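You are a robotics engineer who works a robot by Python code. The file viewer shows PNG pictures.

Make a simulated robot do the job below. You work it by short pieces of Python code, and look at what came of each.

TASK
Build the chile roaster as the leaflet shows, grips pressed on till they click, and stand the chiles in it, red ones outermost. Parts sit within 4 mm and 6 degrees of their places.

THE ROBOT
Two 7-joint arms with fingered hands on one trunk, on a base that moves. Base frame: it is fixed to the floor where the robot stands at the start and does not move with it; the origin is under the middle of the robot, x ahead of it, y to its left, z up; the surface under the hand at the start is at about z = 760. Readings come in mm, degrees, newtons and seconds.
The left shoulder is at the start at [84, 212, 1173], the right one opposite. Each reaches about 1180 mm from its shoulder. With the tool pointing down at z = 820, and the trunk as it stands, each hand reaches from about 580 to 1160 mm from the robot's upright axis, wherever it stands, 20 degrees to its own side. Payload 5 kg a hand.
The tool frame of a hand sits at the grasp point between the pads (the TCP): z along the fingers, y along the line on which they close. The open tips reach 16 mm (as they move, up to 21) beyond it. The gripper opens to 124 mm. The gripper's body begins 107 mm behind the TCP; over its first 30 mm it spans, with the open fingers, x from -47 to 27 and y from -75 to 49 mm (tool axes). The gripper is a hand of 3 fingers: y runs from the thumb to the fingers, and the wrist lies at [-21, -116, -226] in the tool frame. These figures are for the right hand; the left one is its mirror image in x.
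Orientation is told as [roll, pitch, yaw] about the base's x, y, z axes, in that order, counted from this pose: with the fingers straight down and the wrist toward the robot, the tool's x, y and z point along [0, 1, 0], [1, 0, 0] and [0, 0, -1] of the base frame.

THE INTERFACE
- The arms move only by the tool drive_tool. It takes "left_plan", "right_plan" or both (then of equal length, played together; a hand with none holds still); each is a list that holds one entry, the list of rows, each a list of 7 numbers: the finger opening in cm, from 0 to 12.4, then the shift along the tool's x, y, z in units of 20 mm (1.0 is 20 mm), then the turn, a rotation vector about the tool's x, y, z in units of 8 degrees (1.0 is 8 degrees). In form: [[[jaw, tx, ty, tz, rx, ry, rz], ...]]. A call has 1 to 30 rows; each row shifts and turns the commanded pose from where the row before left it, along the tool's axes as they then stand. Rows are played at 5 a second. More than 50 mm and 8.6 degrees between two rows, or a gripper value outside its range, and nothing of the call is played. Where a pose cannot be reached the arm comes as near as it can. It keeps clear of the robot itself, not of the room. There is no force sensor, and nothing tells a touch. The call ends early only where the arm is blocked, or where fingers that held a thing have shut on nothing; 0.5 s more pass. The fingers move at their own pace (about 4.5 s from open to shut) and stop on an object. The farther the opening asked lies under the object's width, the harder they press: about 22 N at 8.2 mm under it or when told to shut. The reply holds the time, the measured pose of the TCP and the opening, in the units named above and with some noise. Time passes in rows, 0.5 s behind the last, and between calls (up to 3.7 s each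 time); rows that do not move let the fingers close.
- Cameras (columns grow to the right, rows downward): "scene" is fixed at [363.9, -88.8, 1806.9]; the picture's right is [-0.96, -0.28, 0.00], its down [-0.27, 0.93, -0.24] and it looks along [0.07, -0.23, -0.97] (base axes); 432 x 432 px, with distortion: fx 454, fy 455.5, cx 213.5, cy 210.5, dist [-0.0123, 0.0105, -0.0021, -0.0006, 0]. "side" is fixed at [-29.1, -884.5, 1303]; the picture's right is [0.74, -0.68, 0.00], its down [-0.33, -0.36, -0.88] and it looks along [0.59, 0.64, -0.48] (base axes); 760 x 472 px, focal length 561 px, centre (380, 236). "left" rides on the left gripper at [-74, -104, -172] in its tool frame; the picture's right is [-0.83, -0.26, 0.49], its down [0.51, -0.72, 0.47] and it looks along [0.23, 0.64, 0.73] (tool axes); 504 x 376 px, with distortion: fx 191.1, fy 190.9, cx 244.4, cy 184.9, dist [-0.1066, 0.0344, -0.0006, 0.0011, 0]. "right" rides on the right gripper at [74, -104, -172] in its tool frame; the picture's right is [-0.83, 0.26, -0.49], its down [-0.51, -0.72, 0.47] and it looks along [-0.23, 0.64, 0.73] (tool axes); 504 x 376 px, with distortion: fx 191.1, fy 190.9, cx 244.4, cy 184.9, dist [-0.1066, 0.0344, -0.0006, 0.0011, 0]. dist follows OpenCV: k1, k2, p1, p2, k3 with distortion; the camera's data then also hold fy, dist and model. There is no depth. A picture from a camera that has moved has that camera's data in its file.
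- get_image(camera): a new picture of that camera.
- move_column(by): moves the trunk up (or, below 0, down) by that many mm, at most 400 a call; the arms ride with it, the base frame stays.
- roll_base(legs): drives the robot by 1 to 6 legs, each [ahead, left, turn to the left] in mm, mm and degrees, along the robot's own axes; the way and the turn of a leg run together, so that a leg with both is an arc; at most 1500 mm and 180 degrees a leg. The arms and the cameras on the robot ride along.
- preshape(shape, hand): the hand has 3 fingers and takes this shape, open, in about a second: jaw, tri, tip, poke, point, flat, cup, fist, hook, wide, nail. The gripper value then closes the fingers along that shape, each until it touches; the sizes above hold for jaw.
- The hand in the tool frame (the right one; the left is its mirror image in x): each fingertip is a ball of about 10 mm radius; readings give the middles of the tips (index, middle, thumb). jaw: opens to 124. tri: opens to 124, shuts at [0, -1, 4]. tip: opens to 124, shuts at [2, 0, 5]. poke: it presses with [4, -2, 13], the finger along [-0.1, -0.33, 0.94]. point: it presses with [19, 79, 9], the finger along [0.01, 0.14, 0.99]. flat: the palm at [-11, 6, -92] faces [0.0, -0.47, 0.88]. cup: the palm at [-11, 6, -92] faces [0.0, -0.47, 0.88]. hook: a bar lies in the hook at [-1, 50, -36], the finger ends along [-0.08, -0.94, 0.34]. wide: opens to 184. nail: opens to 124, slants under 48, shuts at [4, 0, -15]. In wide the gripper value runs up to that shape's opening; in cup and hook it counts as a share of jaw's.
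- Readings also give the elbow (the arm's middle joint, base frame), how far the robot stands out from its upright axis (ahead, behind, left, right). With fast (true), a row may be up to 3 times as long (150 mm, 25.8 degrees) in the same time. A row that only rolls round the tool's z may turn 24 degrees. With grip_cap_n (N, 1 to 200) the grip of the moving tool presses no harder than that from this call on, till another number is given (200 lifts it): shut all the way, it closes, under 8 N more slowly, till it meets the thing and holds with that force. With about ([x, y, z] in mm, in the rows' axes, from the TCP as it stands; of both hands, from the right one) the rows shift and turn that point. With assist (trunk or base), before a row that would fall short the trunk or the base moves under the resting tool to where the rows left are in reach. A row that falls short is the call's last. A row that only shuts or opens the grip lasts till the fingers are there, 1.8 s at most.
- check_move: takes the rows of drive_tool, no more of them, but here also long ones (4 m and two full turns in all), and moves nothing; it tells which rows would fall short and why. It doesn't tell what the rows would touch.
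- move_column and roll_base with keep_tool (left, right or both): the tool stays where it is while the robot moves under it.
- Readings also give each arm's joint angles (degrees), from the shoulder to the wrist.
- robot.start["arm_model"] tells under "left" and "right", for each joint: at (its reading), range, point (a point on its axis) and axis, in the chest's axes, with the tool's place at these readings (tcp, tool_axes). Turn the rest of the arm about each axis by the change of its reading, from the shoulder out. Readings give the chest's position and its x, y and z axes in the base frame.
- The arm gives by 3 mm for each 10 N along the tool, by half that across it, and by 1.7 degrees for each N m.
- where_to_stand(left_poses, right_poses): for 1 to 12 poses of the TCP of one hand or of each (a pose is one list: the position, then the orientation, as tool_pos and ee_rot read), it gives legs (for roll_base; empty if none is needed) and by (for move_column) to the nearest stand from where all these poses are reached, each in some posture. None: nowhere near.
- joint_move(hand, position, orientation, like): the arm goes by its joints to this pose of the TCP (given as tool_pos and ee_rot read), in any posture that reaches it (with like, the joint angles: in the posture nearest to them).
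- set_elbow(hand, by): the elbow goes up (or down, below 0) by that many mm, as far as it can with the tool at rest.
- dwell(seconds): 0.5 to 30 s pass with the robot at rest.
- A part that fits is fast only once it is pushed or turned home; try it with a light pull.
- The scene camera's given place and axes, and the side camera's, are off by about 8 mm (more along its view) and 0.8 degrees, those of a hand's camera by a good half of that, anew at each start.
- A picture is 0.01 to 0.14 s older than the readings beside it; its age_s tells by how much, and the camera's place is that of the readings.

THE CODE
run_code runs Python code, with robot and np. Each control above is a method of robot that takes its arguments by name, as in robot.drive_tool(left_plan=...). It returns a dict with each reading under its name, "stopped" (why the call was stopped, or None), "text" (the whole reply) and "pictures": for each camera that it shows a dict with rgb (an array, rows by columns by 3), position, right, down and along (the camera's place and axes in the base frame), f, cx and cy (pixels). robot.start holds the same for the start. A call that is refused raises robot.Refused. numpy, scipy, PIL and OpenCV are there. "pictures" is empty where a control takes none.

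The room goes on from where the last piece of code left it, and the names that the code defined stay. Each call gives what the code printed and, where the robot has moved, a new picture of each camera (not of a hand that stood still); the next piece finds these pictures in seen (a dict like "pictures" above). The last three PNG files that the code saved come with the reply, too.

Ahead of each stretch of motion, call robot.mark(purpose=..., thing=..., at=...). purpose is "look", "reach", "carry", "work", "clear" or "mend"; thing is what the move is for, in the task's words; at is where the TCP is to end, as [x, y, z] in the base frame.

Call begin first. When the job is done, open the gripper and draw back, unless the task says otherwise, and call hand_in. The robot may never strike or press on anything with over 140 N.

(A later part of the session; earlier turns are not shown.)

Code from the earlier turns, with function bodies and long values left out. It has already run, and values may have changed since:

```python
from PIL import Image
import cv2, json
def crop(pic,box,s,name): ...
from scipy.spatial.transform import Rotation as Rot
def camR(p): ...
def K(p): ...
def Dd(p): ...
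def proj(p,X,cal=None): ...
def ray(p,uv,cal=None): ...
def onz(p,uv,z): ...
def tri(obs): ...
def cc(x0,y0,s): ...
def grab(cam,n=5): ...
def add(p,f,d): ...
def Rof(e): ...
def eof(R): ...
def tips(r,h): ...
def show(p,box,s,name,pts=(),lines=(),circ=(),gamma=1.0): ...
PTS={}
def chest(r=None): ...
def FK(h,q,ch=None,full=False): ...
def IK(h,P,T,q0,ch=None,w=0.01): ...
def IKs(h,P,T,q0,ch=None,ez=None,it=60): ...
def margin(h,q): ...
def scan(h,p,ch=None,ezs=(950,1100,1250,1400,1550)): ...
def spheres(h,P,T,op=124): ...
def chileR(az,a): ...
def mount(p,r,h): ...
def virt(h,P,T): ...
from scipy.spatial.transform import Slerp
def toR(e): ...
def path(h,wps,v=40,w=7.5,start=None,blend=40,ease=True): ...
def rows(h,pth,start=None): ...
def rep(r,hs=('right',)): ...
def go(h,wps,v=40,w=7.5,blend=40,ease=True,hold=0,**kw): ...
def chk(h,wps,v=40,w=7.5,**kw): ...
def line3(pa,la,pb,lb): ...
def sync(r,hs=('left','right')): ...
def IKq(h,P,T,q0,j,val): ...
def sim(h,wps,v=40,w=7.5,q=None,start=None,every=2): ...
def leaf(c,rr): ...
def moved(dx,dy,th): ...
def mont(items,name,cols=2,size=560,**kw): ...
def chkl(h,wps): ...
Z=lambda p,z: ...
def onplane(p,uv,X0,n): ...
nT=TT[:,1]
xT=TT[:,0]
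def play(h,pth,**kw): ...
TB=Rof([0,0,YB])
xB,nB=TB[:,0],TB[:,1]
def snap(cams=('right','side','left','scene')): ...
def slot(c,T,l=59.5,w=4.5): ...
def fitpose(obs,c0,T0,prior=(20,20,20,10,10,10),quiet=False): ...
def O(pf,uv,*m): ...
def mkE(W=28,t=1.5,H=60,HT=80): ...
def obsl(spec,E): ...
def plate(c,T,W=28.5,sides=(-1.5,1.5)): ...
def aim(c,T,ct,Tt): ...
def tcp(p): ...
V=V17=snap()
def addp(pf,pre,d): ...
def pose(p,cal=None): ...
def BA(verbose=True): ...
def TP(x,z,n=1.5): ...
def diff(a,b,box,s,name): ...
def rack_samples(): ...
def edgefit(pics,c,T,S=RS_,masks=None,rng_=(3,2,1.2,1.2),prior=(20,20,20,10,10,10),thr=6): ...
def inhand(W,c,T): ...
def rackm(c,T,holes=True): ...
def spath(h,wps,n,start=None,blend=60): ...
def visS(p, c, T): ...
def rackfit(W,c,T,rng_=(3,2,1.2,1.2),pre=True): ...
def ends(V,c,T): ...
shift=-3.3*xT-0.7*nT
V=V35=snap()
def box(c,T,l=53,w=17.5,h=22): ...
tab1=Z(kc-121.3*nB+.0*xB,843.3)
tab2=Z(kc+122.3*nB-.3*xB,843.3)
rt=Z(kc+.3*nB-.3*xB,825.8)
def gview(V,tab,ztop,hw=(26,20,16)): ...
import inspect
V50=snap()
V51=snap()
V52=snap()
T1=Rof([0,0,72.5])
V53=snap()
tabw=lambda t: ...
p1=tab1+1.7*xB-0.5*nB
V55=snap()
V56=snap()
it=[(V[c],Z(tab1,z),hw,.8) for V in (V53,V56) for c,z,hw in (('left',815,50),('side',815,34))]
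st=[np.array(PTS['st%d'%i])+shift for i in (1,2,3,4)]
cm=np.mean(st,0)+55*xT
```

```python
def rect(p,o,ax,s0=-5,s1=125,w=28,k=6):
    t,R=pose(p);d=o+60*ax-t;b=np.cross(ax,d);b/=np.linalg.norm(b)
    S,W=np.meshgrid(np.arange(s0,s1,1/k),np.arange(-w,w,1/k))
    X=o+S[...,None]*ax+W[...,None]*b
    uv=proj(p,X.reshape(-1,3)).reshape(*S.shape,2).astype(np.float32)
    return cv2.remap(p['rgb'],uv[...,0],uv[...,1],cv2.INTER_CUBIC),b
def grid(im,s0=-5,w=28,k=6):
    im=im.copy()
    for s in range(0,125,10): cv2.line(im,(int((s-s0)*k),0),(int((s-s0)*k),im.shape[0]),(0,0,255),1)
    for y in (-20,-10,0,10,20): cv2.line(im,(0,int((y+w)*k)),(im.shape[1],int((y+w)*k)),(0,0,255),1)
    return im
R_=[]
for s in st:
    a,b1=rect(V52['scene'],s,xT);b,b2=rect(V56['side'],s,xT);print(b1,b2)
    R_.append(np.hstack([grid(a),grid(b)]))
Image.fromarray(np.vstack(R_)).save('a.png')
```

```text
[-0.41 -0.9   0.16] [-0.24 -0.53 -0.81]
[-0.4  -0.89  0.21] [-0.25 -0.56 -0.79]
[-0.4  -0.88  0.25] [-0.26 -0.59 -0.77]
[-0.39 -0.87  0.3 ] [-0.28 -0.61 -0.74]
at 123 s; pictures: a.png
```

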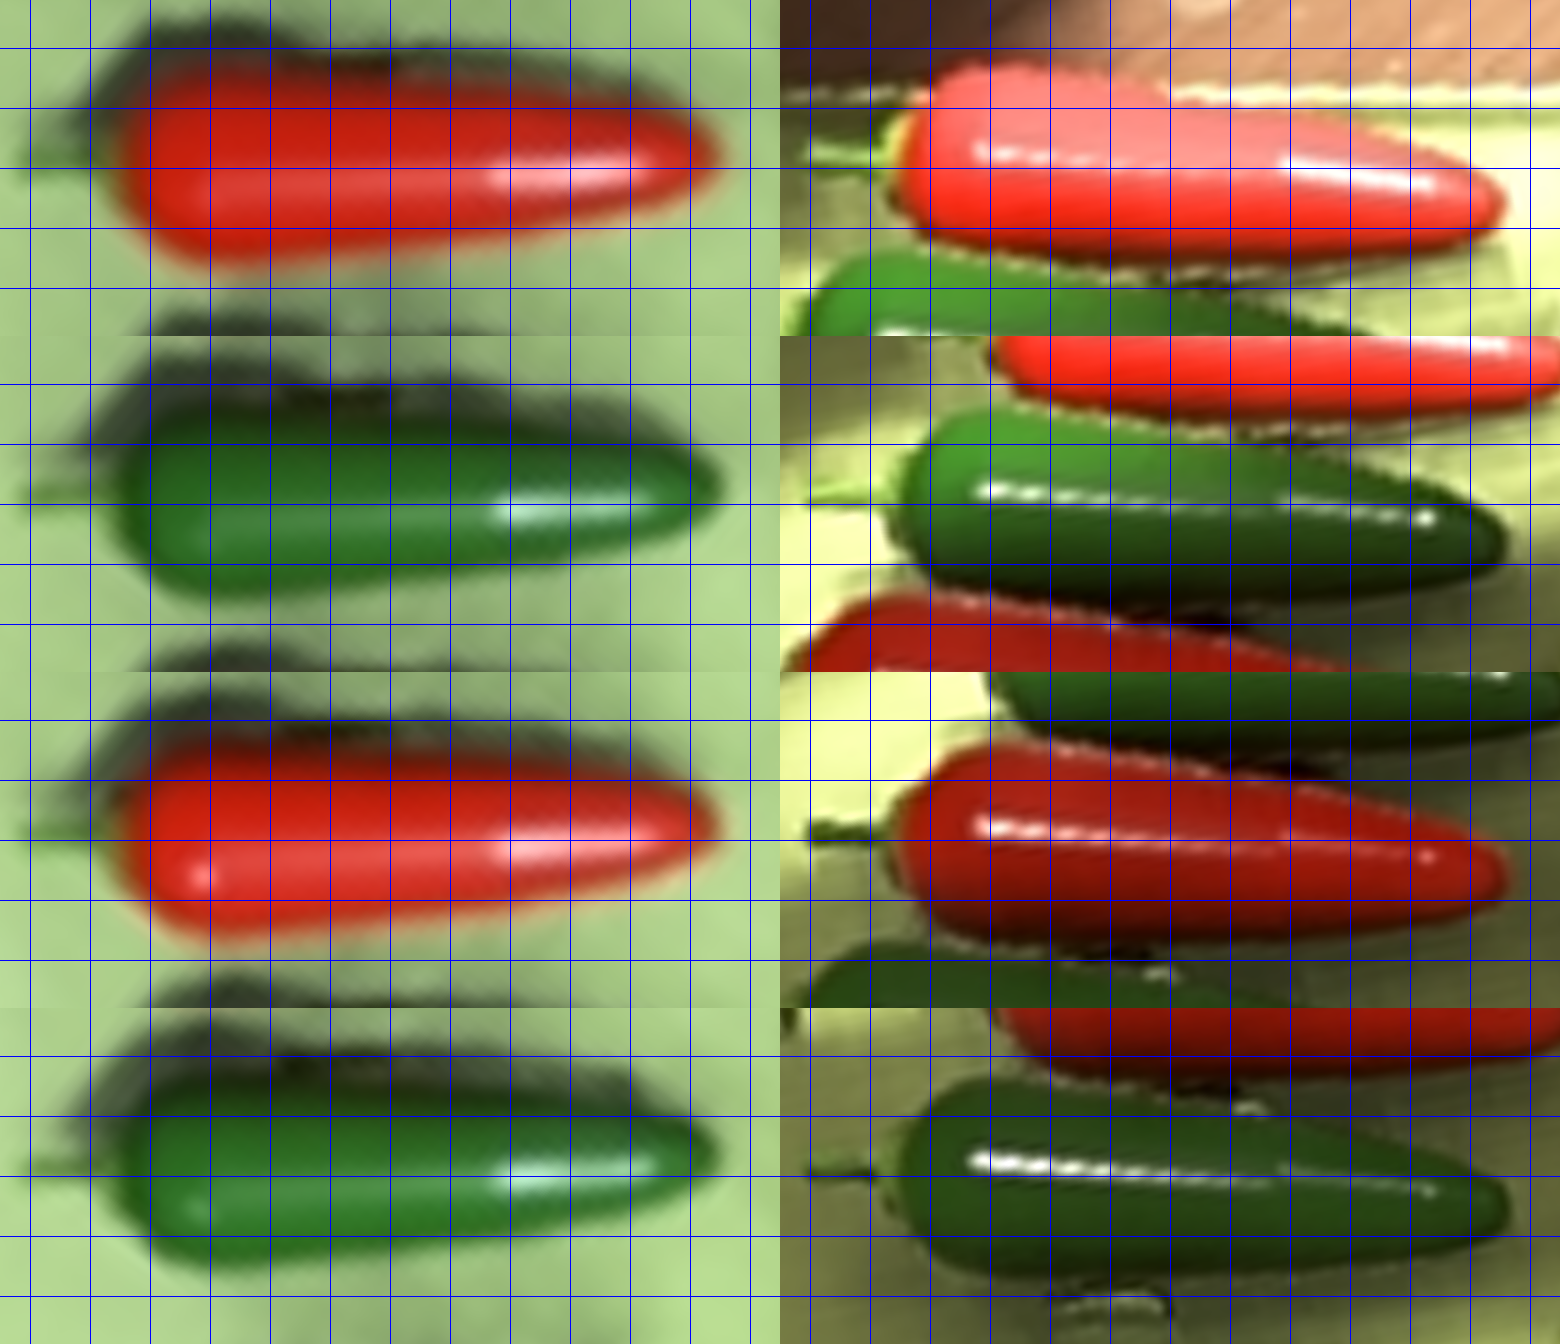

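```python
sl_=np.radians(4.8);axC=xT*np.cos(sl_)+np.array([0,0,-1])*np.sin(sl_)
C=[Z(s+31.5*xT+1.3*nT,780.6) for s in st]   # centres of the shoulders
PROF=[(-31.5,1.8),(0,16.5),(23,14.9),(46,13.0),(65,9.6),(78,6.3)]
def chc(c,ax): return [(c+s*ax,r) for s,r in PROF]
cs=sum([chc(c,axC) for c in C],[])
mont([(V56['side'],cm,62,.8),(V52['scene'],cm,48,.8),(V17['right'],cm,75,.8),(V35['right'],cm,60,.8)],'a.png',2,800,circ=cs)
mont([(V50['side'],np.array([385,185]),62,.9),(V51['scene'],np.array([45,290]),60,1)],'b.png',2,800)
```

```text
at 123 s; pictures: a.png, b.png
```

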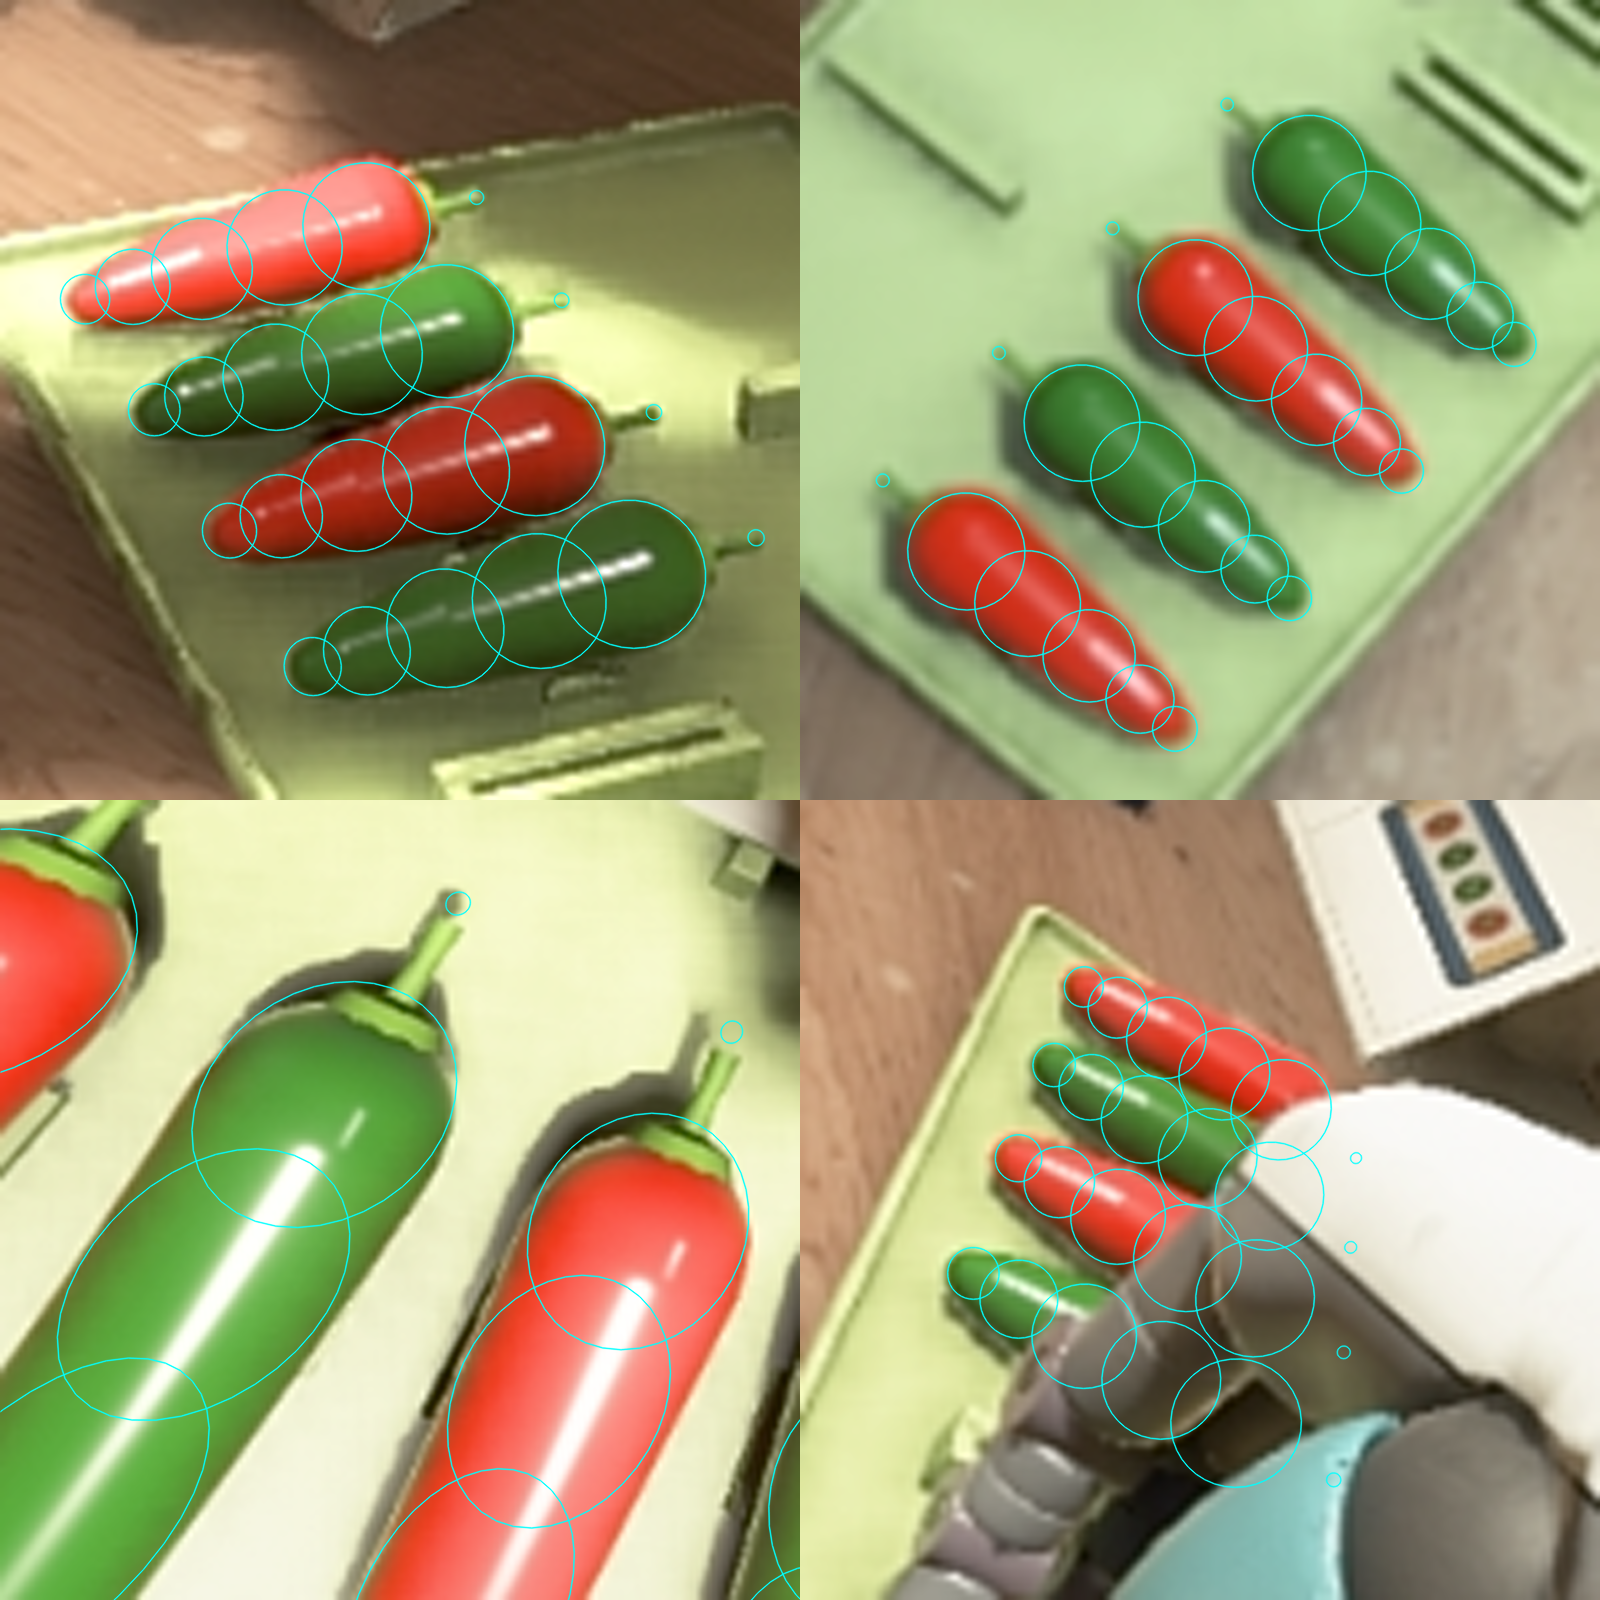

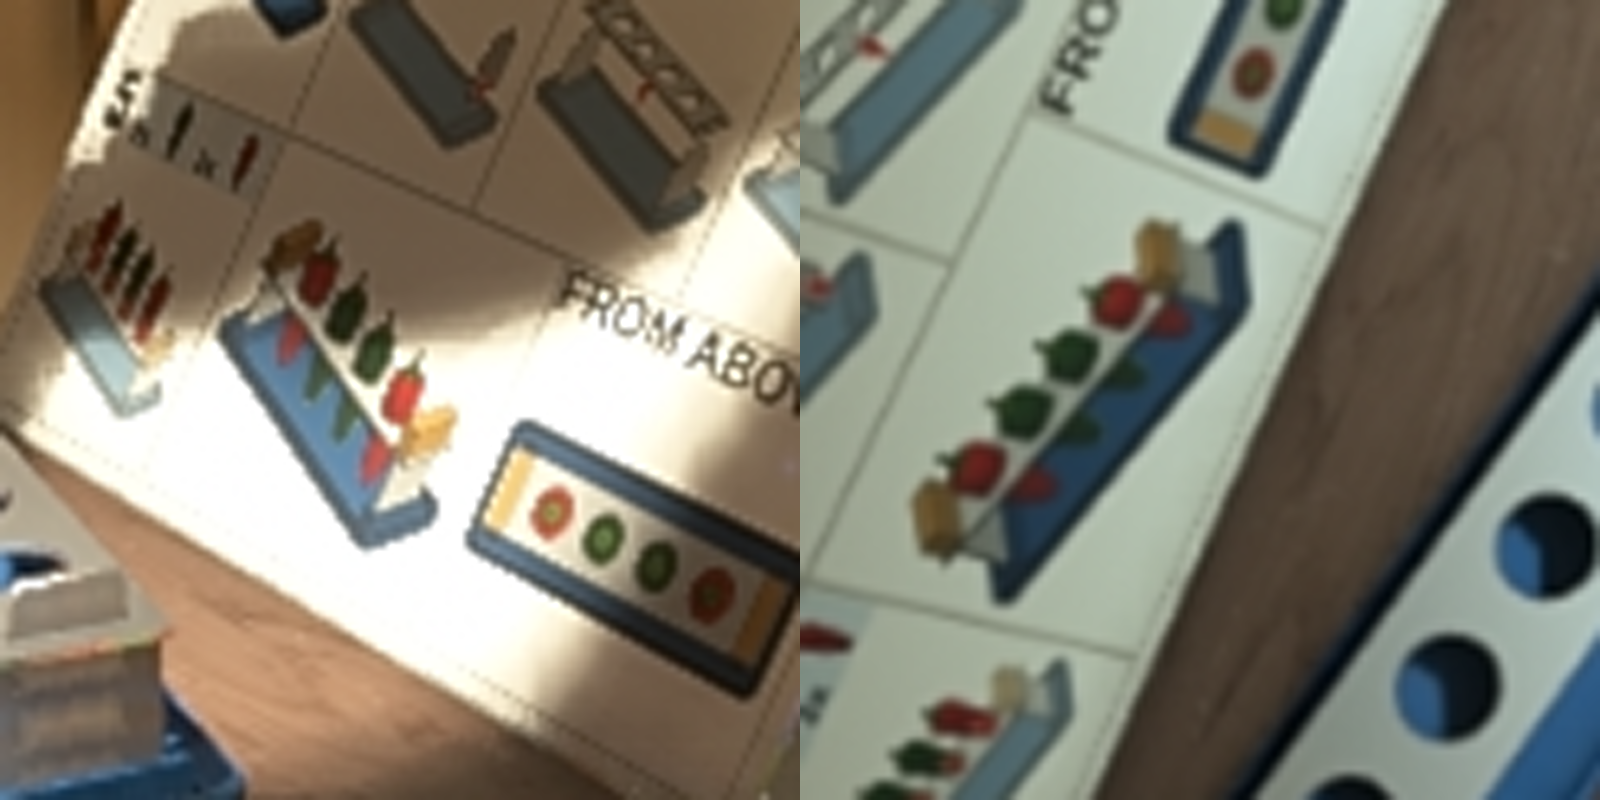

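```python
def topv(p,o,z,s0=-30,s1=100,w=60,k=5):
    S,W=np.meshgrid(np.arange(s0,s1,1/k),np.arange(-w,w,1/k))
    X=Z(o,z)+S[...,None]*xT-W[...,None]*nT
    uv=proj(p,X.reshape(-1,3)).reshape(*S.shape,2).astype(np.float32)
    im=cv2.remap(p['rgb'],uv[...,0],uv[...,1],cv2.INTER_CUBIC)
    for y in range(-50,51,10): cv2.line(im,(0,int((y+w)*k)),(im.shape[1],int((y+w)*k)),(0,0,255) if y else (255,0,255),1)
    for s in range(-20,100,20): cv2.line(im,(int((s-s0)*k),0),(int((s-s0)*k),im.shape[0]),(0,0,255) if s else (255,0,255),1)
    return im
Image.fromarray(np.vstack([np.hstack([topv(V52['scene'],C[0],771),topv(V52['scene'],C[3],774)]),np.hstack([topv(V56['side'],C[0],771.5),topv(V56['side'],C[3],766)])])).save('a.png')
TP=chileR(-24.3,111);TQ=chileR(72,25.8)
def pickpos(c,dn=2.7,h0=2.0,s=6.5):
    upC=np.cross(axC,nT);upC*=np.sign(upC[2])
    return c+s*axC+h0*upC+dn*nT-3.3*TP[:,2]
H=[Z(rt+n*nB,764) for n in (78,26,-26,-78)]
pk=pickpos(C[0]);ctool=TP.T@(C[0]+2.7*nT-pk);atool=TP.T@axC
print(pk,ctool,atool,TQ@atool,eof(TP),eof(TQ))
print(pk+np.array([[8.5,28,4.7],[-15.5,28,4.7],[0,-28,3.3]])@TP.T)
pl=[h+np.array([0,0,84.3+4])-TQ@ctool for h in H];print(pl)
chkl('right',[(Z(p1,885),T1,27),(pk-60*TP[:,2],TP,35),(pk,TP,35),(pk+[0,0,90],TP,35),(pl[0]+[0,0,90],TQ,30),(pl[0],TQ,30),(pl[3]+[0,0,90],TQ,30),(pl[3],TQ,30)]);
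q=sim('right',[(Z(p1,885),T1,27),(pk-60*TP[:,2],TP,35),(pk,TP,35),(pk+[0,0,90],TP,35),(pl[0]+[0,0,90],TQ,30),(pl[0],TQ,30),(pl[3],TQ,30)],every=3)
```

```text
[ 577.31 -366.2   785.13] [-6.72  0.    2.27] [ 0.9  -0.    0.44] [ 0. -0. -1.] [21.   0.  65.7] [-64.2   0.  162. ]
[[ 580.06 -336.72  783.79]
 [ 600.48 -345.94  775.19]
 [ 564.71 -391.23  782.05]]
[array([608.14,  43.67, 847.24]), array([592.08,  -5.78, 847.24]), array([576.01, -55.24, 847.24]), array([ 559.94, -104.69,  847.24])]
every row is in reach
right fingertips at the last pose, as now bent (base frame): [[546.0, -99.0, 839.0], [548.0, -90.0, 861.0], [577.0, -107.0, 847.0]]
0 [ 546. -142.  871.] [-42. 107.  34. 126.  72. -23.   5.] e 0.0 elb [ 399. -614. 1327.]
3 [ 568. -244.  866.] [-36.  95.  29. 116. 111. -32. -36.] e 0.1 elb [ 323. -668. 1292.]
6 [ 591. -354.  841.] [-38.  91.  30. 101. 134. -45. -57.] e 0.0 elb [ 297. -682. 1273.]
9 [ 577. -366.  829.] [-38.  90.  29. 100. 135. -46. -59.] e 0.0 elb [ 288. -686. 1267.]
12 [ 581. -320.  882.] [-33.  87.  31. 107. 131. -48. -63.] e 0.0 elb [ 270. -693. 1256.]
15 [ 587. -244.  894.] [-34.  93.  28. 111. 145. -38. -91.] e 0.0 elb [ 311. -675. 1285.]
18 [ 592. -168.  905.] [ -44.  101.   36.  112.  162.  -34. -123.] e 0.0 elb [ 360. -645. 1302.]
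21 [598. -92. 917.] [ -65.  105.   58.  112.  164.  -35. -144.] e 0.3 elb [ 396. -618. 1274.]
24 [604. -16. 928.] [ -66.  113.   63.  109.  164.  -37. -165.] e 49.8 elb [ 443. -573. 1275.]
27 [608.  42. 909.] [ -66.  119.   69.  105.  164.  -40. -172.] e 115.9 elb [ 477. -531. 1280.]
30 [591. -10. 847.] [ -66.  115.   68.  105.  164.  -41. -172.] e 174.2 elb [ 454. -561. 1278.]
33 [ 560. -105.  847.] [ -66.  106.   62.  107.  164.  -47. -172.] e 123.9 elb [ 400. -615. 1273.]
at 123 s; pictures: scene, side, a.png
```

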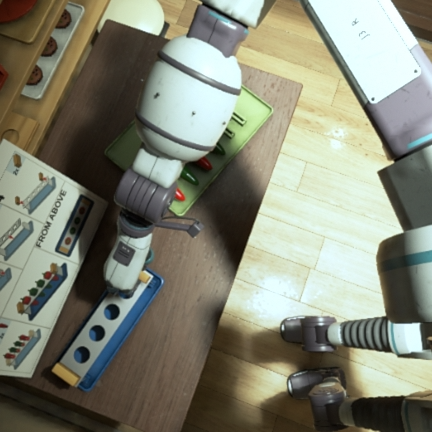

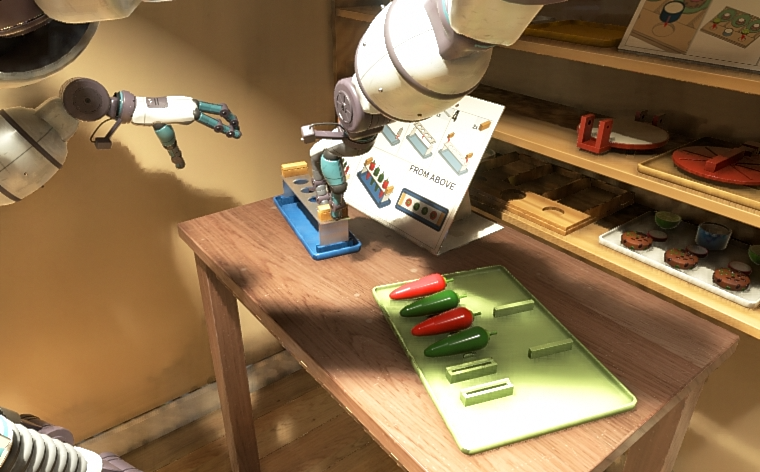

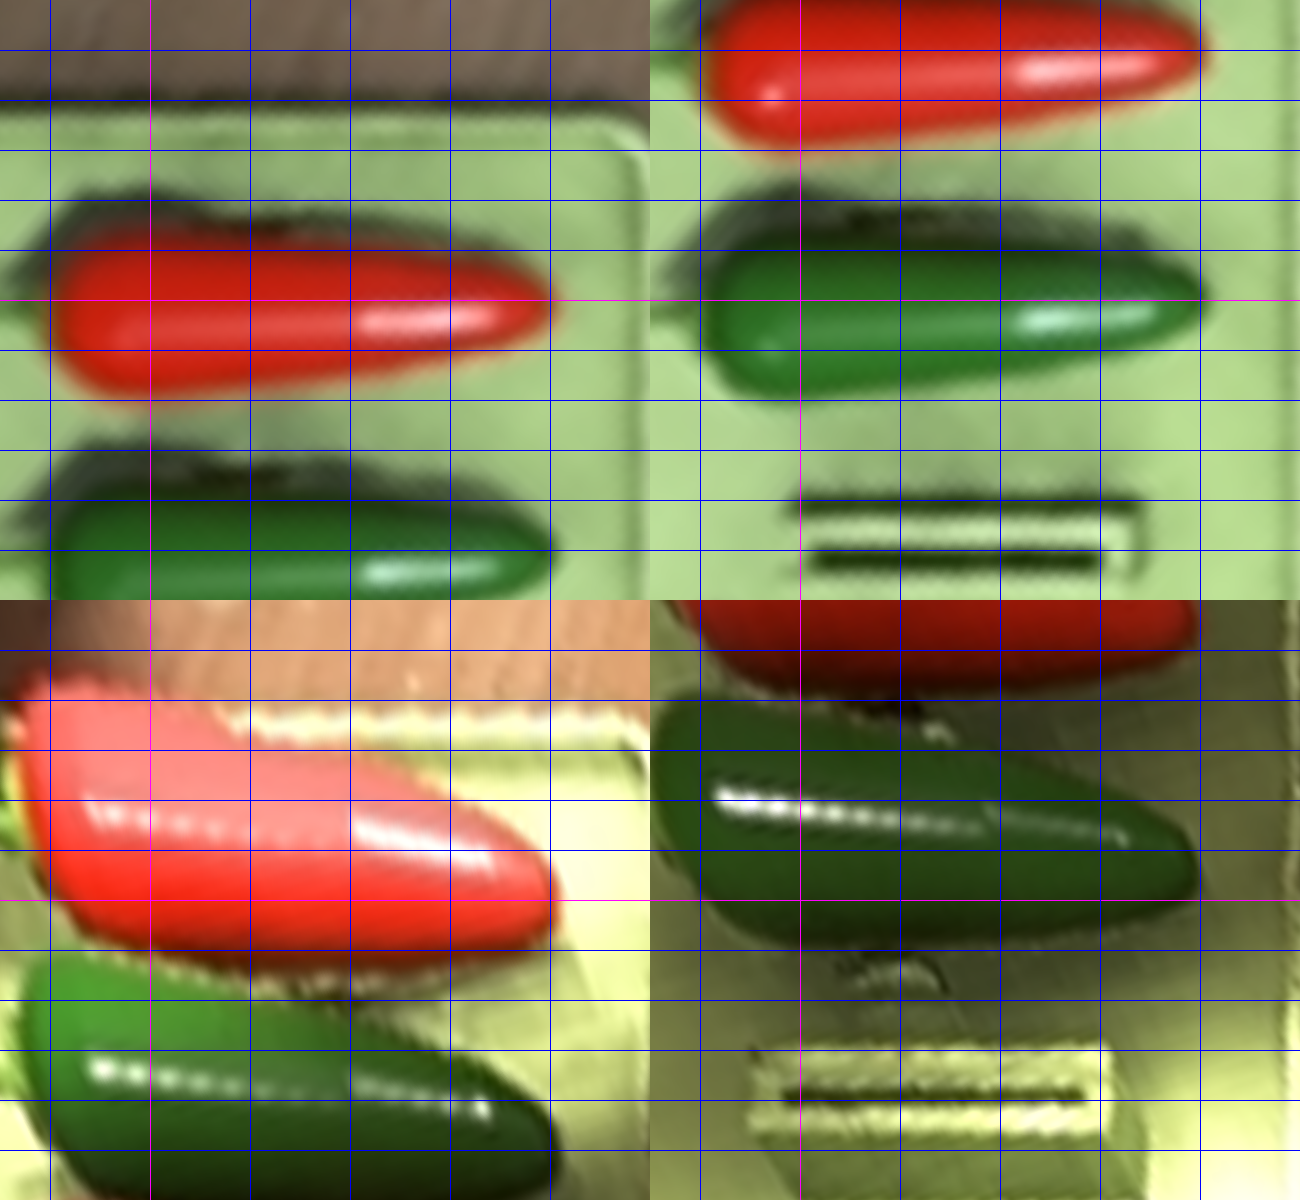

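```python
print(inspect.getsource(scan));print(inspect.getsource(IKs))
TP1=chileR(-24.3,99);TQ1=chileR(72,13.8)
for nm,p,T in [('pick1',pk,TP1),('place1',pl[0],TQ1),('place4',pl[3],TQ)]:
    print(nm);scan('right',p,T)
```

```text
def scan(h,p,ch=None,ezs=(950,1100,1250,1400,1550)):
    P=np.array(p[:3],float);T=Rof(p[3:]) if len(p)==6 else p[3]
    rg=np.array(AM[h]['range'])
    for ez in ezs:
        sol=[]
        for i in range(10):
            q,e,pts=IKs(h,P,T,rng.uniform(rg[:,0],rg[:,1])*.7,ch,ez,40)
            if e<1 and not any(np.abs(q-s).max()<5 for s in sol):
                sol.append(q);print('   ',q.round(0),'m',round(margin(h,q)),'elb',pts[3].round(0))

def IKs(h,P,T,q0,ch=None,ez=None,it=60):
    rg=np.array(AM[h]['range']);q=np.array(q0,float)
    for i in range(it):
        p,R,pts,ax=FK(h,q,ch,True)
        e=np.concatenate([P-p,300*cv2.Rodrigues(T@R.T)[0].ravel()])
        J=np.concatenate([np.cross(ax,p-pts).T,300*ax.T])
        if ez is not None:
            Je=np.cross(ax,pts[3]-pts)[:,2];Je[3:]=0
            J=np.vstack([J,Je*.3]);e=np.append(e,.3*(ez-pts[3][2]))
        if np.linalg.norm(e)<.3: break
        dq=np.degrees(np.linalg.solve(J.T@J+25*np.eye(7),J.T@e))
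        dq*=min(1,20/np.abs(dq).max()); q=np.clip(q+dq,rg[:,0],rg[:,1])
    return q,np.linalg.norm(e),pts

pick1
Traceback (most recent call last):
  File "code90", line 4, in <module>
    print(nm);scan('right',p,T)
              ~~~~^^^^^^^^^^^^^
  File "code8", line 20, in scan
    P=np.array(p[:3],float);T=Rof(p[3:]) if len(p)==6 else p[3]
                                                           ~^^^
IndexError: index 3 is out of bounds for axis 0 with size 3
at 123 s; pictures: none, as the robot has not moved
```

```python
for nm,p,T in [('pick1',pk,TP1),('pick4',pickpos(C[3]),TP),('place1',pl[0],TQ1),('place4',pl[3],TQ)]:
    print(nm);scan('right',[p[0],p[1],p[2],T],ezs=(900,1000,1100,1200,1300,1400,1500))
```

```text
pick1
    [ 12.  34.  28. 105.  72. -92. -49.] m 23 elb [ 152. -527.  900.]
    [  12.   34.   28.  105. -108.   92.  131.] m 23 elb [ 152. -527.  900.]
    [  2.  51.  19. 105. -94.  73. 135.] m 37 elb [ 159. -628. 1000.]
    [  2.  51.  19. 105.  86. -73. -45.] m 39 elb [ 158. -628. 1000.]
    [ -5.  65.  12. 105. -83.  57. 134.] m 38 elb [ 190. -680. 1100.]
    [ -5.  65.  13. 105.  97. -57. -46.] m 39 elb [ 190. -680. 1100.]
    [-14.  80.   9. 105. 111. -42. -51.] m 39 elb [ 239. -697. 1200.]
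    [ -9.  95. -10. 105. 137. -28. -68.] m 27 elb [ 306. -677. 1300.]
    [117.   8. 131. 105. 103.  86.  22.] m 16 elb [ 561. -165. 1300.]
    [ -9.  95. -10. 105. -43.  28. 112.] m 39 elb [ 306. -677. 1300.]
    [ 117.    8.  131.  105.  -77.  -86. -158.] m 14 elb [ 561. -165. 1300.]
    [-24. 116. -13. 105.  23.  23.  58.] m 31 elb [ 406. -591. 1400.]
    [ 132.   24.  145.  105.  -92.  -63. -160.] m 2 elb [ 553. -297. 1400.]
pick4
    [  12.   33.   43.   93. -104.  111.  122.] m 4 elb [ 143. -529.  900.]
    [  12.   33.   43.   93.   76. -111.  -58.] m 4 elb [ 143. -529.  900.]
    [ -4.  48.  34.  93.  95. -91. -56.] m 24 elb [ 117. -633. 1000.]
    [ -4.  48.  33.  93. -85.  91. 124.] m 24 elb [ 117. -633. 1000.]
    [-17.  61.  29.  93. -70.  75. 120.] m 40 elb [ 133. -689. 1100.]
    [-17.  61.  29.  93. 110. -75. -60.] m 40 elb [ 133. -689. 1100.]
    [-36.  74.  32.  93. 127. -61. -68.] m 30 elb [ 176. -713. 1200.]
    [-36.  74.  31.  93. -53.  61. 112.] m 30 elb [ 176. -713. 1200.]
    [ 67.  96. -89.  93. -29.  50.  96.] m 51 elb [ 249. -702. 1299.]
    [ 118.   28.  133.   93.  -99.  -86. -153.] m 14 elb [ 561. -335. 1300.]
    [-26. 117. -29.  93.  27.  49.  55.] m 30 elb [ 406. -591. 1399.]
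place1
    [  35.   34.  -17.   95.  113.  -74. -161.] m 11 elb [ 290. -450.  900.]
    [ 35.  34. -17.  95. -67.  74.  19.] m 41 elb [ 290. -450.  900.]
    [ 47.  50. -44.  95. -46.  57.   7.] m 49 elb [ 362. -521. 1000.]
    [ 70.  58. -78.  95. -20.  48. -11.] m 49 elb [ 428. -533. 1100.]
    [  99.   56. -118.   95.   10.   46.  -34.] m 29 elb [ 489. -499. 1200.]
place4
    [  21.   36.    3.  105.  106.  -89. -151.] m 21 elb [ 211. -506.  900.]
    [ 21.  36.   3. 105. -74.  89.  29.] m 26 elb [ 211. -506.  900.]
    [ 23.  54. -14. 105. -59.  71.  21.] m 39 elb [ 260. -594. 1000.]
    [  23.   54.  -14.  105.  121.  -71. -159.] m 13 elb [ 260. -594. 1000.]
    [  37.   68.  -40.  105.  138.  -58. -170.] m 2 elb [ 317. -628. 1100.]
    [ 38.  68. -40. 105. -42.  58.  10.] m 39 elb [ 317. -628. 1100.]
    [ 82.  74. -95. 105. -21.  50.  -7.] m 39 elb [ 380. -621. 1200.]
    [-56. 115.  30. 105.   9.  48. -32.] m 10 elb [ 450. -566. 1300.]
    [-45. 146.  -5. 105.  52.  65. -66.] m 1 elb [ 540. -368. 1400.]
at 123 s; pictures: none, as the robot has not moved
```

```python
def RV(ax,deg): return Rot.from_rotvec(np.array(ax,float)/np.linalg.norm(ax)*np.radians(deg)).as_matrix()
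upC=np.cross(axC,nT);upC*=np.sign(upC[2])
def pickpos(c,T,dn=2.7,h0=2.0,s=6.5): return c+s*axC+h0*upC+dn*nT-3.3*T[:,2]
TP1=RV(-axC,1.5)@chileR(-24.3,99);pk1=pickpos(C[0],TP1,dn=2.3,h0=3.2,s=7)
tp=pk1+np.array([[8.5,27.5,4.7],[-15.5,27.5,4.7],[0,-27.5,3.3]])@TP1.T
print(pk1,np.c_[(tp-C[0])@axC,(tp-C[0])@nT,(tp-C[0])@upC,tp[:,2]])
robot.mark(purpose='work',thing='second grip: seat the frame again after the light pull',at=[float(x) for x in Z(p1,843)])
p1b=p1+0.3*nB
r=play('right',[(Z(p1b,849),T1,0),(Z(p1b,845.5),T1,0),(Z(p1b,843),T1,0),(Z(p1b,843),T1,0),(Z(p1b,846.5),T1,0)])
robot.mark(purpose='clear',thing='second grip',at=[float(x) for x in Z(p1,872)])
r=play('right',[(Z(p1b,846.5),T1,27),(Z(p1b,854),T1,34),(Z(p1b,872),T1,34)])
pre=pk1-30*TP1[:,2]
robot.mark(purpose='reach',thing='first red chile',at=[float(x) for x in pk1])
pth=spath('right',[(Z(p1b-20*nB,884),T1,34),(pre-35*TP1[:,2],TP1,34),(pre,TP1,34)],11,blend=30)
r=play('right',pth)
V57=snap()
mont([(V57['right'],C[0]+20*xT,60,.9),(V57['side'],C[0]+20*xT,45,.9),(V57['scene'],C[0]+20*xT,36),(V57['left'],Z(tab1,825),40,.8),(V57['left'],Z(tab2,825),30,.8),(V57['scene'],rt,70,.8)],'a.png',3,560,circ=sum([chc(c,axC) for c in C[:2]],[]),pts=list(tips(r,'right')),lines=rackm(rt,TB)+box(Z(tab1,848.5),TB,54,18)+box(Z(tab2,848.5),TB,54,18))
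```

```text
[ 575.95 -366.12  786.46] [[ 15.59  29.77   4.59 783.87]
 [ -7.72  29.92  -1.14 780.11]
 [  7.   -25.19   2.48 782.49]]
t 124.3 stopped: None chest [-3.9, -58.4, 1294.1]
right [546.1, -141.9, 847.7] [-0.4, -0.3, 72.8] open 12.8 q [-46.4, 108.7, 34.4, 124.6, 67.7, -20.2, 7.9] elb [410.0, -606.4, 1323.4] tips [[8.0, 15.6, 4.8], [-15.9, 17.3, 3.8], [0.4, -16.1, 3.4]] | err [ 0.06 -0.9   1.2 ]
t 126.5 stopped: None chest [-3.8, -58.7, 1293.7]
right [547.3, -140.5, 873.1] [-0.4, -0.2, 72.8] open 32.0 q [-43.0, 107.1, 34.6, 126.2, 72.1, -23.0, 4.5] elb [396.1, -612.7, 1326.4] tips [[8.9, 26.1, 4.3], [-16.2, 26.2, 5.0], [0.4, -26.6, 3.3]] | err [1.26 0.5  1.1 ]
t 129.1 stopped: None chest [-5.4, -58.3, 1294.6]
right [581.6, -368.3, 816.3] [8.9, -1.7, 66.0] open 32.1 q [-31.1, 82.4, 25.6, 106.2, 117.8, -40.5, -54.4] elb [240.2, -700.7, 1236.0] tips [[8.9, 26.1, 4.3], [-16.6, 26.9, 5.4], [0.4, -26.6, 3.3]] | err [1.68 0.45 0.22]
at 129 s; pictures: scene, right, side, a.png
```

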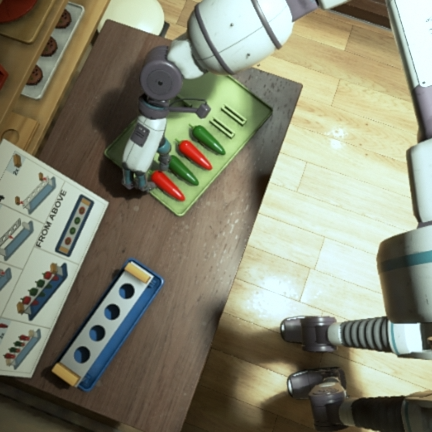

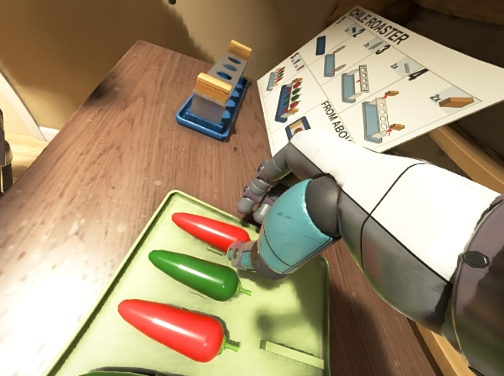

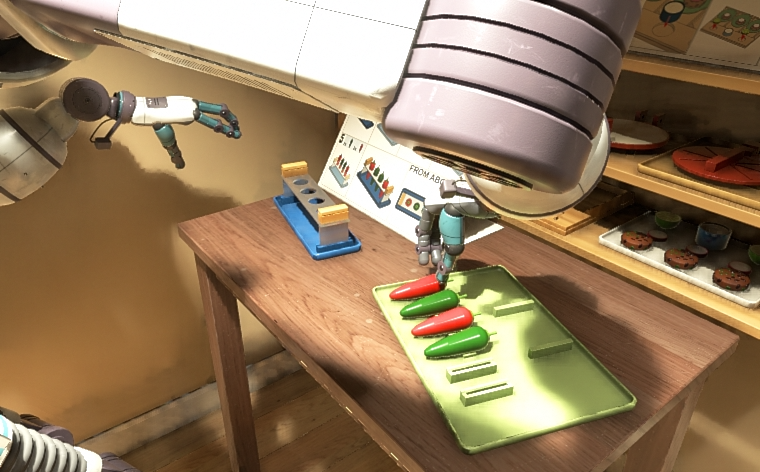

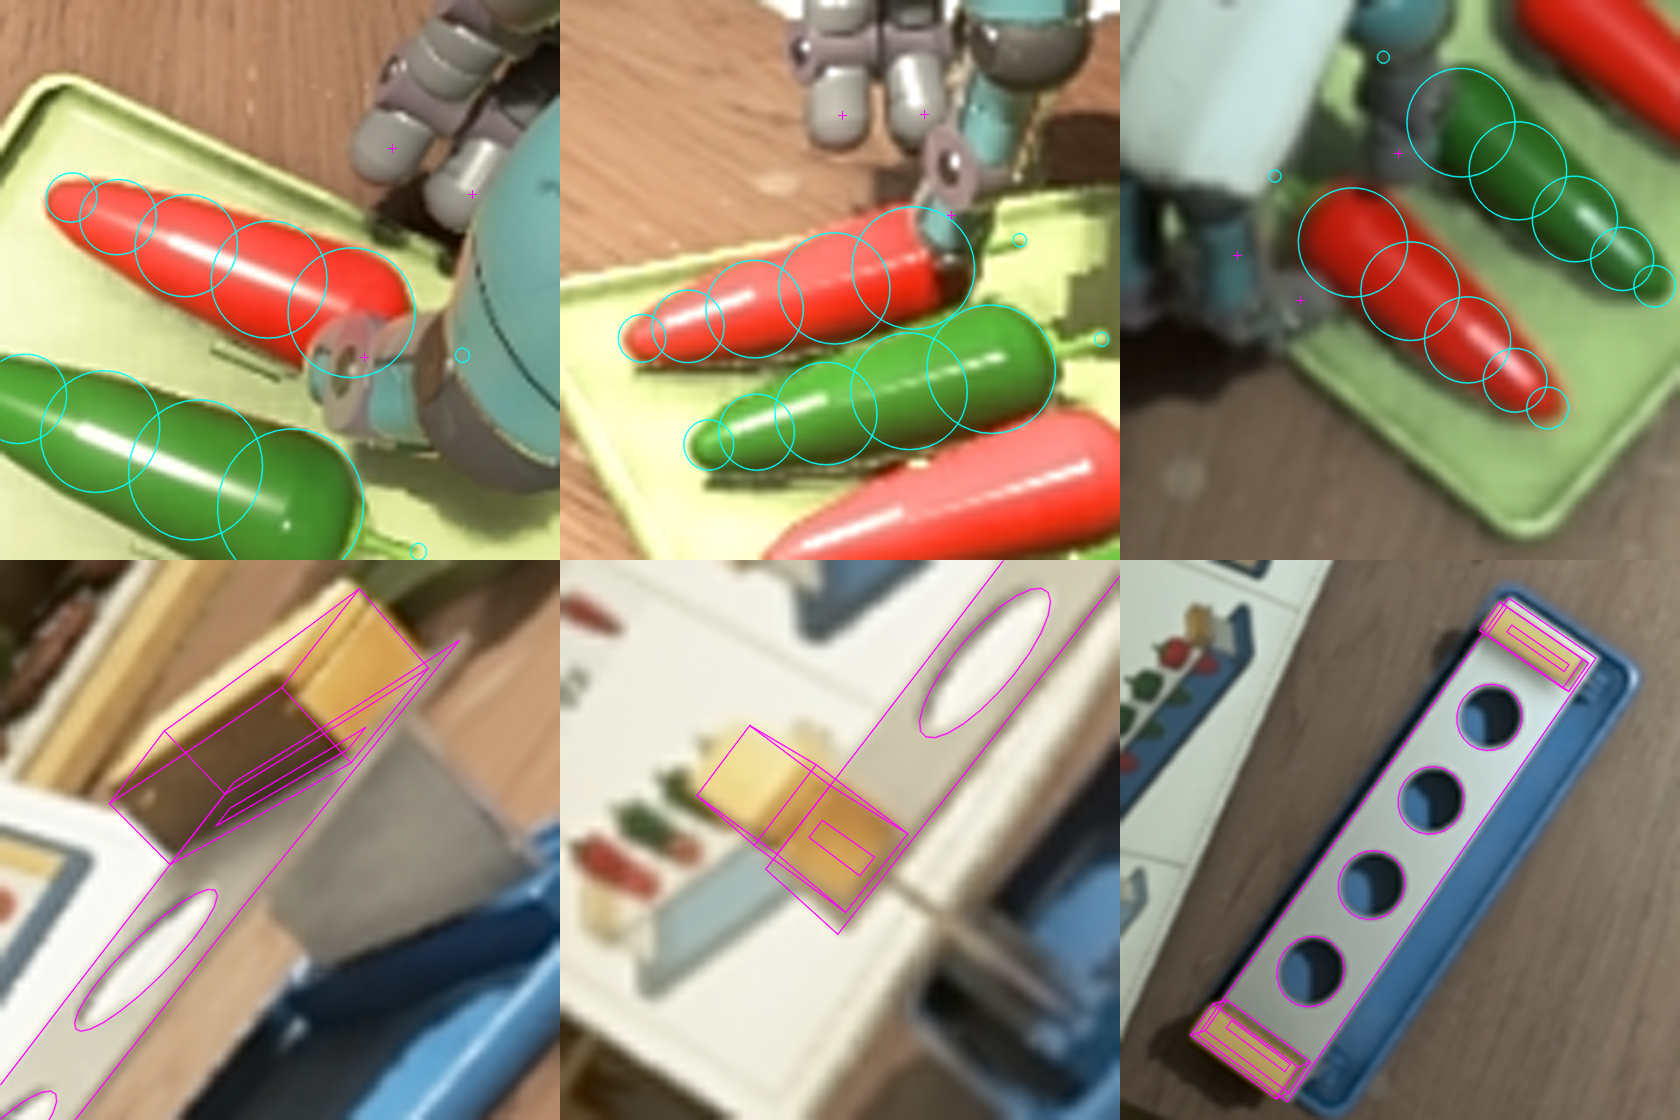

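```python
HS=[((9,27,5),9),((-16,27,5),9),((0,-27,3),9.5),((11,41,-20),12),((-17,41,-20),12),((0,-42,-18),14),((14,50,-55),13),((-3,-50,-65),19),((17,25,-100),15),((8,-10,-105),22),((5,-40,-135),25),((-8,-60,-165),38),((-21,-116,-226),50),((74,-104,-172),28),((40,-104,-185),20)]
def dbox(p,c,T,h): 
    q=np.abs(T.T@(p-c))-h; return np.linalg.norm(np.maximum(q,0))+min(q.max(),0)
def obst(p,placed=(),lying=()):
    d={'table':p[2]-764,'rack':dbox(p,rt-[0,0,1.5],TB,np.array([29,135,1.5])),'grip':min(dbox(p,Z(t,838),TB,np.array([27,9,11.5])) for t in (tab1,tab2))}
    d['leaf']=(697+0.1*(p[1]+100)+(p[2]-760)*.553-p[0])*.87 if p[1]>-330 else 999
    d['chile']=min([999]+[np.linalg.norm(p-c)-r for h in placed for c,r in chc(Z(h,848.3),np.array([0,0,-1.]))]+[np.linalg.norm(p-c)-r for h in lying for c,r in chc(h,axC)])
    return d
def clr(pth,ct=None,at=None,placed=(),lying=()):
    for i,(p,t,o) in enumerate(pth):
        a=min(((v-r,k,j) for j,(c,r) in enumerate(HS) for k,v in obst(p+t@np.array(c),placed,lying).items()))
        s='%2d %s hand %.0f %s#%d'%(i,p.round(),*a)
        if ct is not None:
            b=min(((v-r,k) for c,r in chc(p+t@ct,t@at) for k,v in obst(c,placed,lying).items()));s+='  chile %.0f %s'%b
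        if i: s+='  step %.0f %.1f'%(np.linalg.norm(p-pth[i-1][0]),np.degrees(Rot.from_matrix(t.T@pth[i-1][1]).magnitude()))
        print(s)
def placeR(at,az=72):
    """tool orientation with the chile axis (tool frame) straight down and tool z at azimuth az"""
    at=at/np.linalg.norm(at);zt=np.array([0,0,1.])-at*at[2];zt/=np.linalg.norm(zt)
    f=np.array([np.cos(np.radians(az)),np.sin(np.radians(az)),0]);d=np.array([0,0,-1.])
    return np.array([d,f,np.cross(d,f)]).T@np.array([at,zt,np.cross(at,zt)])
def carry(p0,T0,ct,at,h,o,n=22,ztip=834,az=72):
    Tq=placeR(at,az);pe=Z(h,ztip+84.3)-Tq@ct
    sl=Slerp([0,1],Rot.from_matrix([T0,Tq]))
    wps=[(p0+[0,0,45],sl(.03).as_matrix(),o),(Z(p0+.5*(pe-p0),950),sl(.62).as_matrix(),o),(Z(pe-12*nB,pe[2]+32),Tq,o),(pe,Tq,o)]
    return spath('right',wps,n,start=[p0,T0,o],blend=25)
pk1c=pk1-1.0*nT+1.3*xT
ct1=TP1.T@(C[0]+2.3*nT-pk1);at1=TP1.T@axC;print(ct1,at1)
pth=carry(pk1c,TP1,ct1,at1,H[0],0)
clr(pth,ct1,at1,lying=C[1:])
print(robot.check_move(right_plan=rows('right',[(pk1c,TP1,34)]+pth+[(pth[-1][0]-[0,0,66],pth[-1][1],0)]))['text'])
```

```text
[-7.56 -0.08  4.74] [ 0.97 -0.    0.24]
 0 [ 574. -366.  792.] hand -0 chile#5  chile 6 table
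 1 [ 574. -366.  810.] hand 10 chile#2  chile 23 table  step 18 1.5
 2 [ 575. -360.  831.] hand 29 chile#2  chile 40 chile  step 22 3.5
 3 [ 576. -342.  846.] hand 51 chile#2  chile 54 table  step 24 6.7
 4 [ 578. -322.  857.] hand 70 chile#5  chile 61 table  step 23 6.8
 5 [ 580. -302.  869.] hand 86 table#2  chile 68 table  step 24 7.2
 6 [ 581. -282.  880.] hand 92 grip#0  chile 74 table  step 23 6.8
 7 [ 583. -261.  892.] hand 79 grip#0  chile 81 table  step 24 7.2
 8 [ 585. -242.  904.] hand 71 grip#0  chile 73 grip  step 23 6.8
 9 [ 586. -221.  916.] hand 68 grip#0  chile 59 grip  step 24 7.2
10 [ 588. -202.  927.] hand 72 grip#0  chile 47 grip  step 23 6.8
11 [ 589. -182.  938.] hand 80 grip#0  chile 37 grip  step 23 6.8
12 [ 591. -159.  948.] hand 88 grip#2  chile 31 grip  step 25 7.2
13 [ 593. -132.  949.] hand 87 grip#2  chile 29 grip  step 27 6.8
14 [ 595. -102.  948.] hand 92 grip#5  chile 39 grip  step 30 7.2
15 [597. -73. 947.] hand 98 grip#5  chile 46 rack  step 29 6.8
16 [599. -43. 946.] hand 102 grip#13  chile 43 rack  step 30 7.2
17 [601. -14. 945.] hand 82 grip#13  chile 42 rack  step 29 6.8
18 [603.  15. 944.] hand 71 grip#13  chile 40 rack  step 30 7.0
19 [605.  33. 932.] hand 65 grip#13  chile 28 rack  step 21 3.2
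20 [607.  40. 918.] hand 58 grip#13  chile 14 rack  step 16 0.5
21 [608.  42. 912.] hand 55 grip#13  chile 8 rack  step 6 0.0
every row is in reach
right fingertips at the last pose, as now bent (base frame): [[585.0, 53.0, 838.0], [585.0, 59.0, 862.0], [635.0, 38.0, 847.0]]
at 129 s; pictures: scene, side
```

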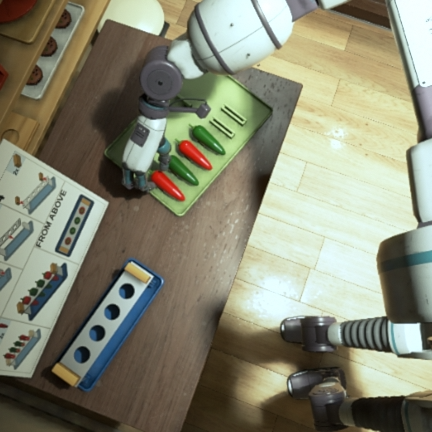

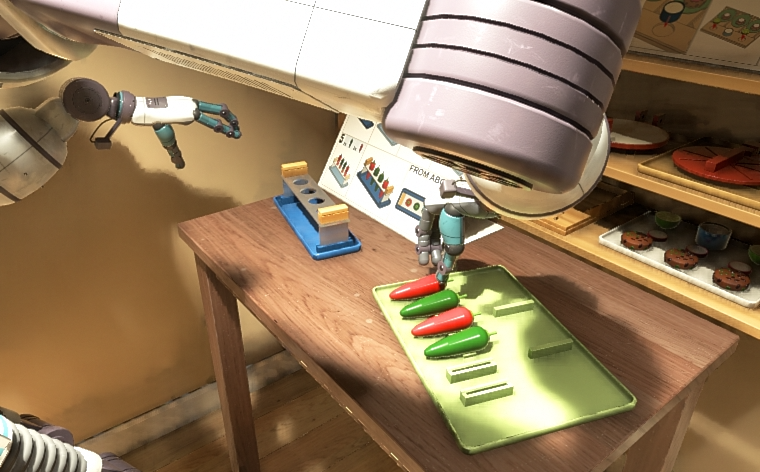

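```python
z=TP1[:,2]
r=play('right',[(pk1c-20*z,TP1,34),(pk1c-10*z,TP1,34),(pk1c-3.5*z,TP1,34),(pk1c+.3*nT,TP1,34)])
V58=snap()
def rel(r,c): 
    tp=tips(r,'right');print(np.c_[(tp-c)@axC,(tp-c)@nT,(tp-c)@upC,tp[:,2]])
rel(r,C[0])
def cview(V,c,cs):
    it=[(V['right'],c+20*xT,60,.9),(V['side'],c+20*xT,45,.9),(V['scene'],c+20*xT,36)]
    mont(it,'a.png',3,600,circ=sum([chc(c,axC) for c in cs],[]),pts=list(tips(V['r'],'right')))
cview(V58,C[0],C[:2])
```

```text
t 130.1 stopped: None chest [-5.4, -57.5, 1295.0]
right [575.6, -365.5, 788.8] [8.8, -1.4, 65.9] open 32.7 q [-31.7, 86.2, 20.1, 105.0, 123.4, -34.6, -59.4] elb [258.7, -693.9, 1246.8] tips [[8.9, 26.1, 4.3], [-16.6, 26.9, 5.4], [0.4, -26.6, 3.3]] | err [1.12 0.73 2.34]
[[ 16.29  28.77   7.34 786.55]
 [ -8.23  29.78   0.3  781.58]
 [  7.72 -23.88   5.01 784.95]]
at 130 s; pictures: scene, right, side, a.png
```

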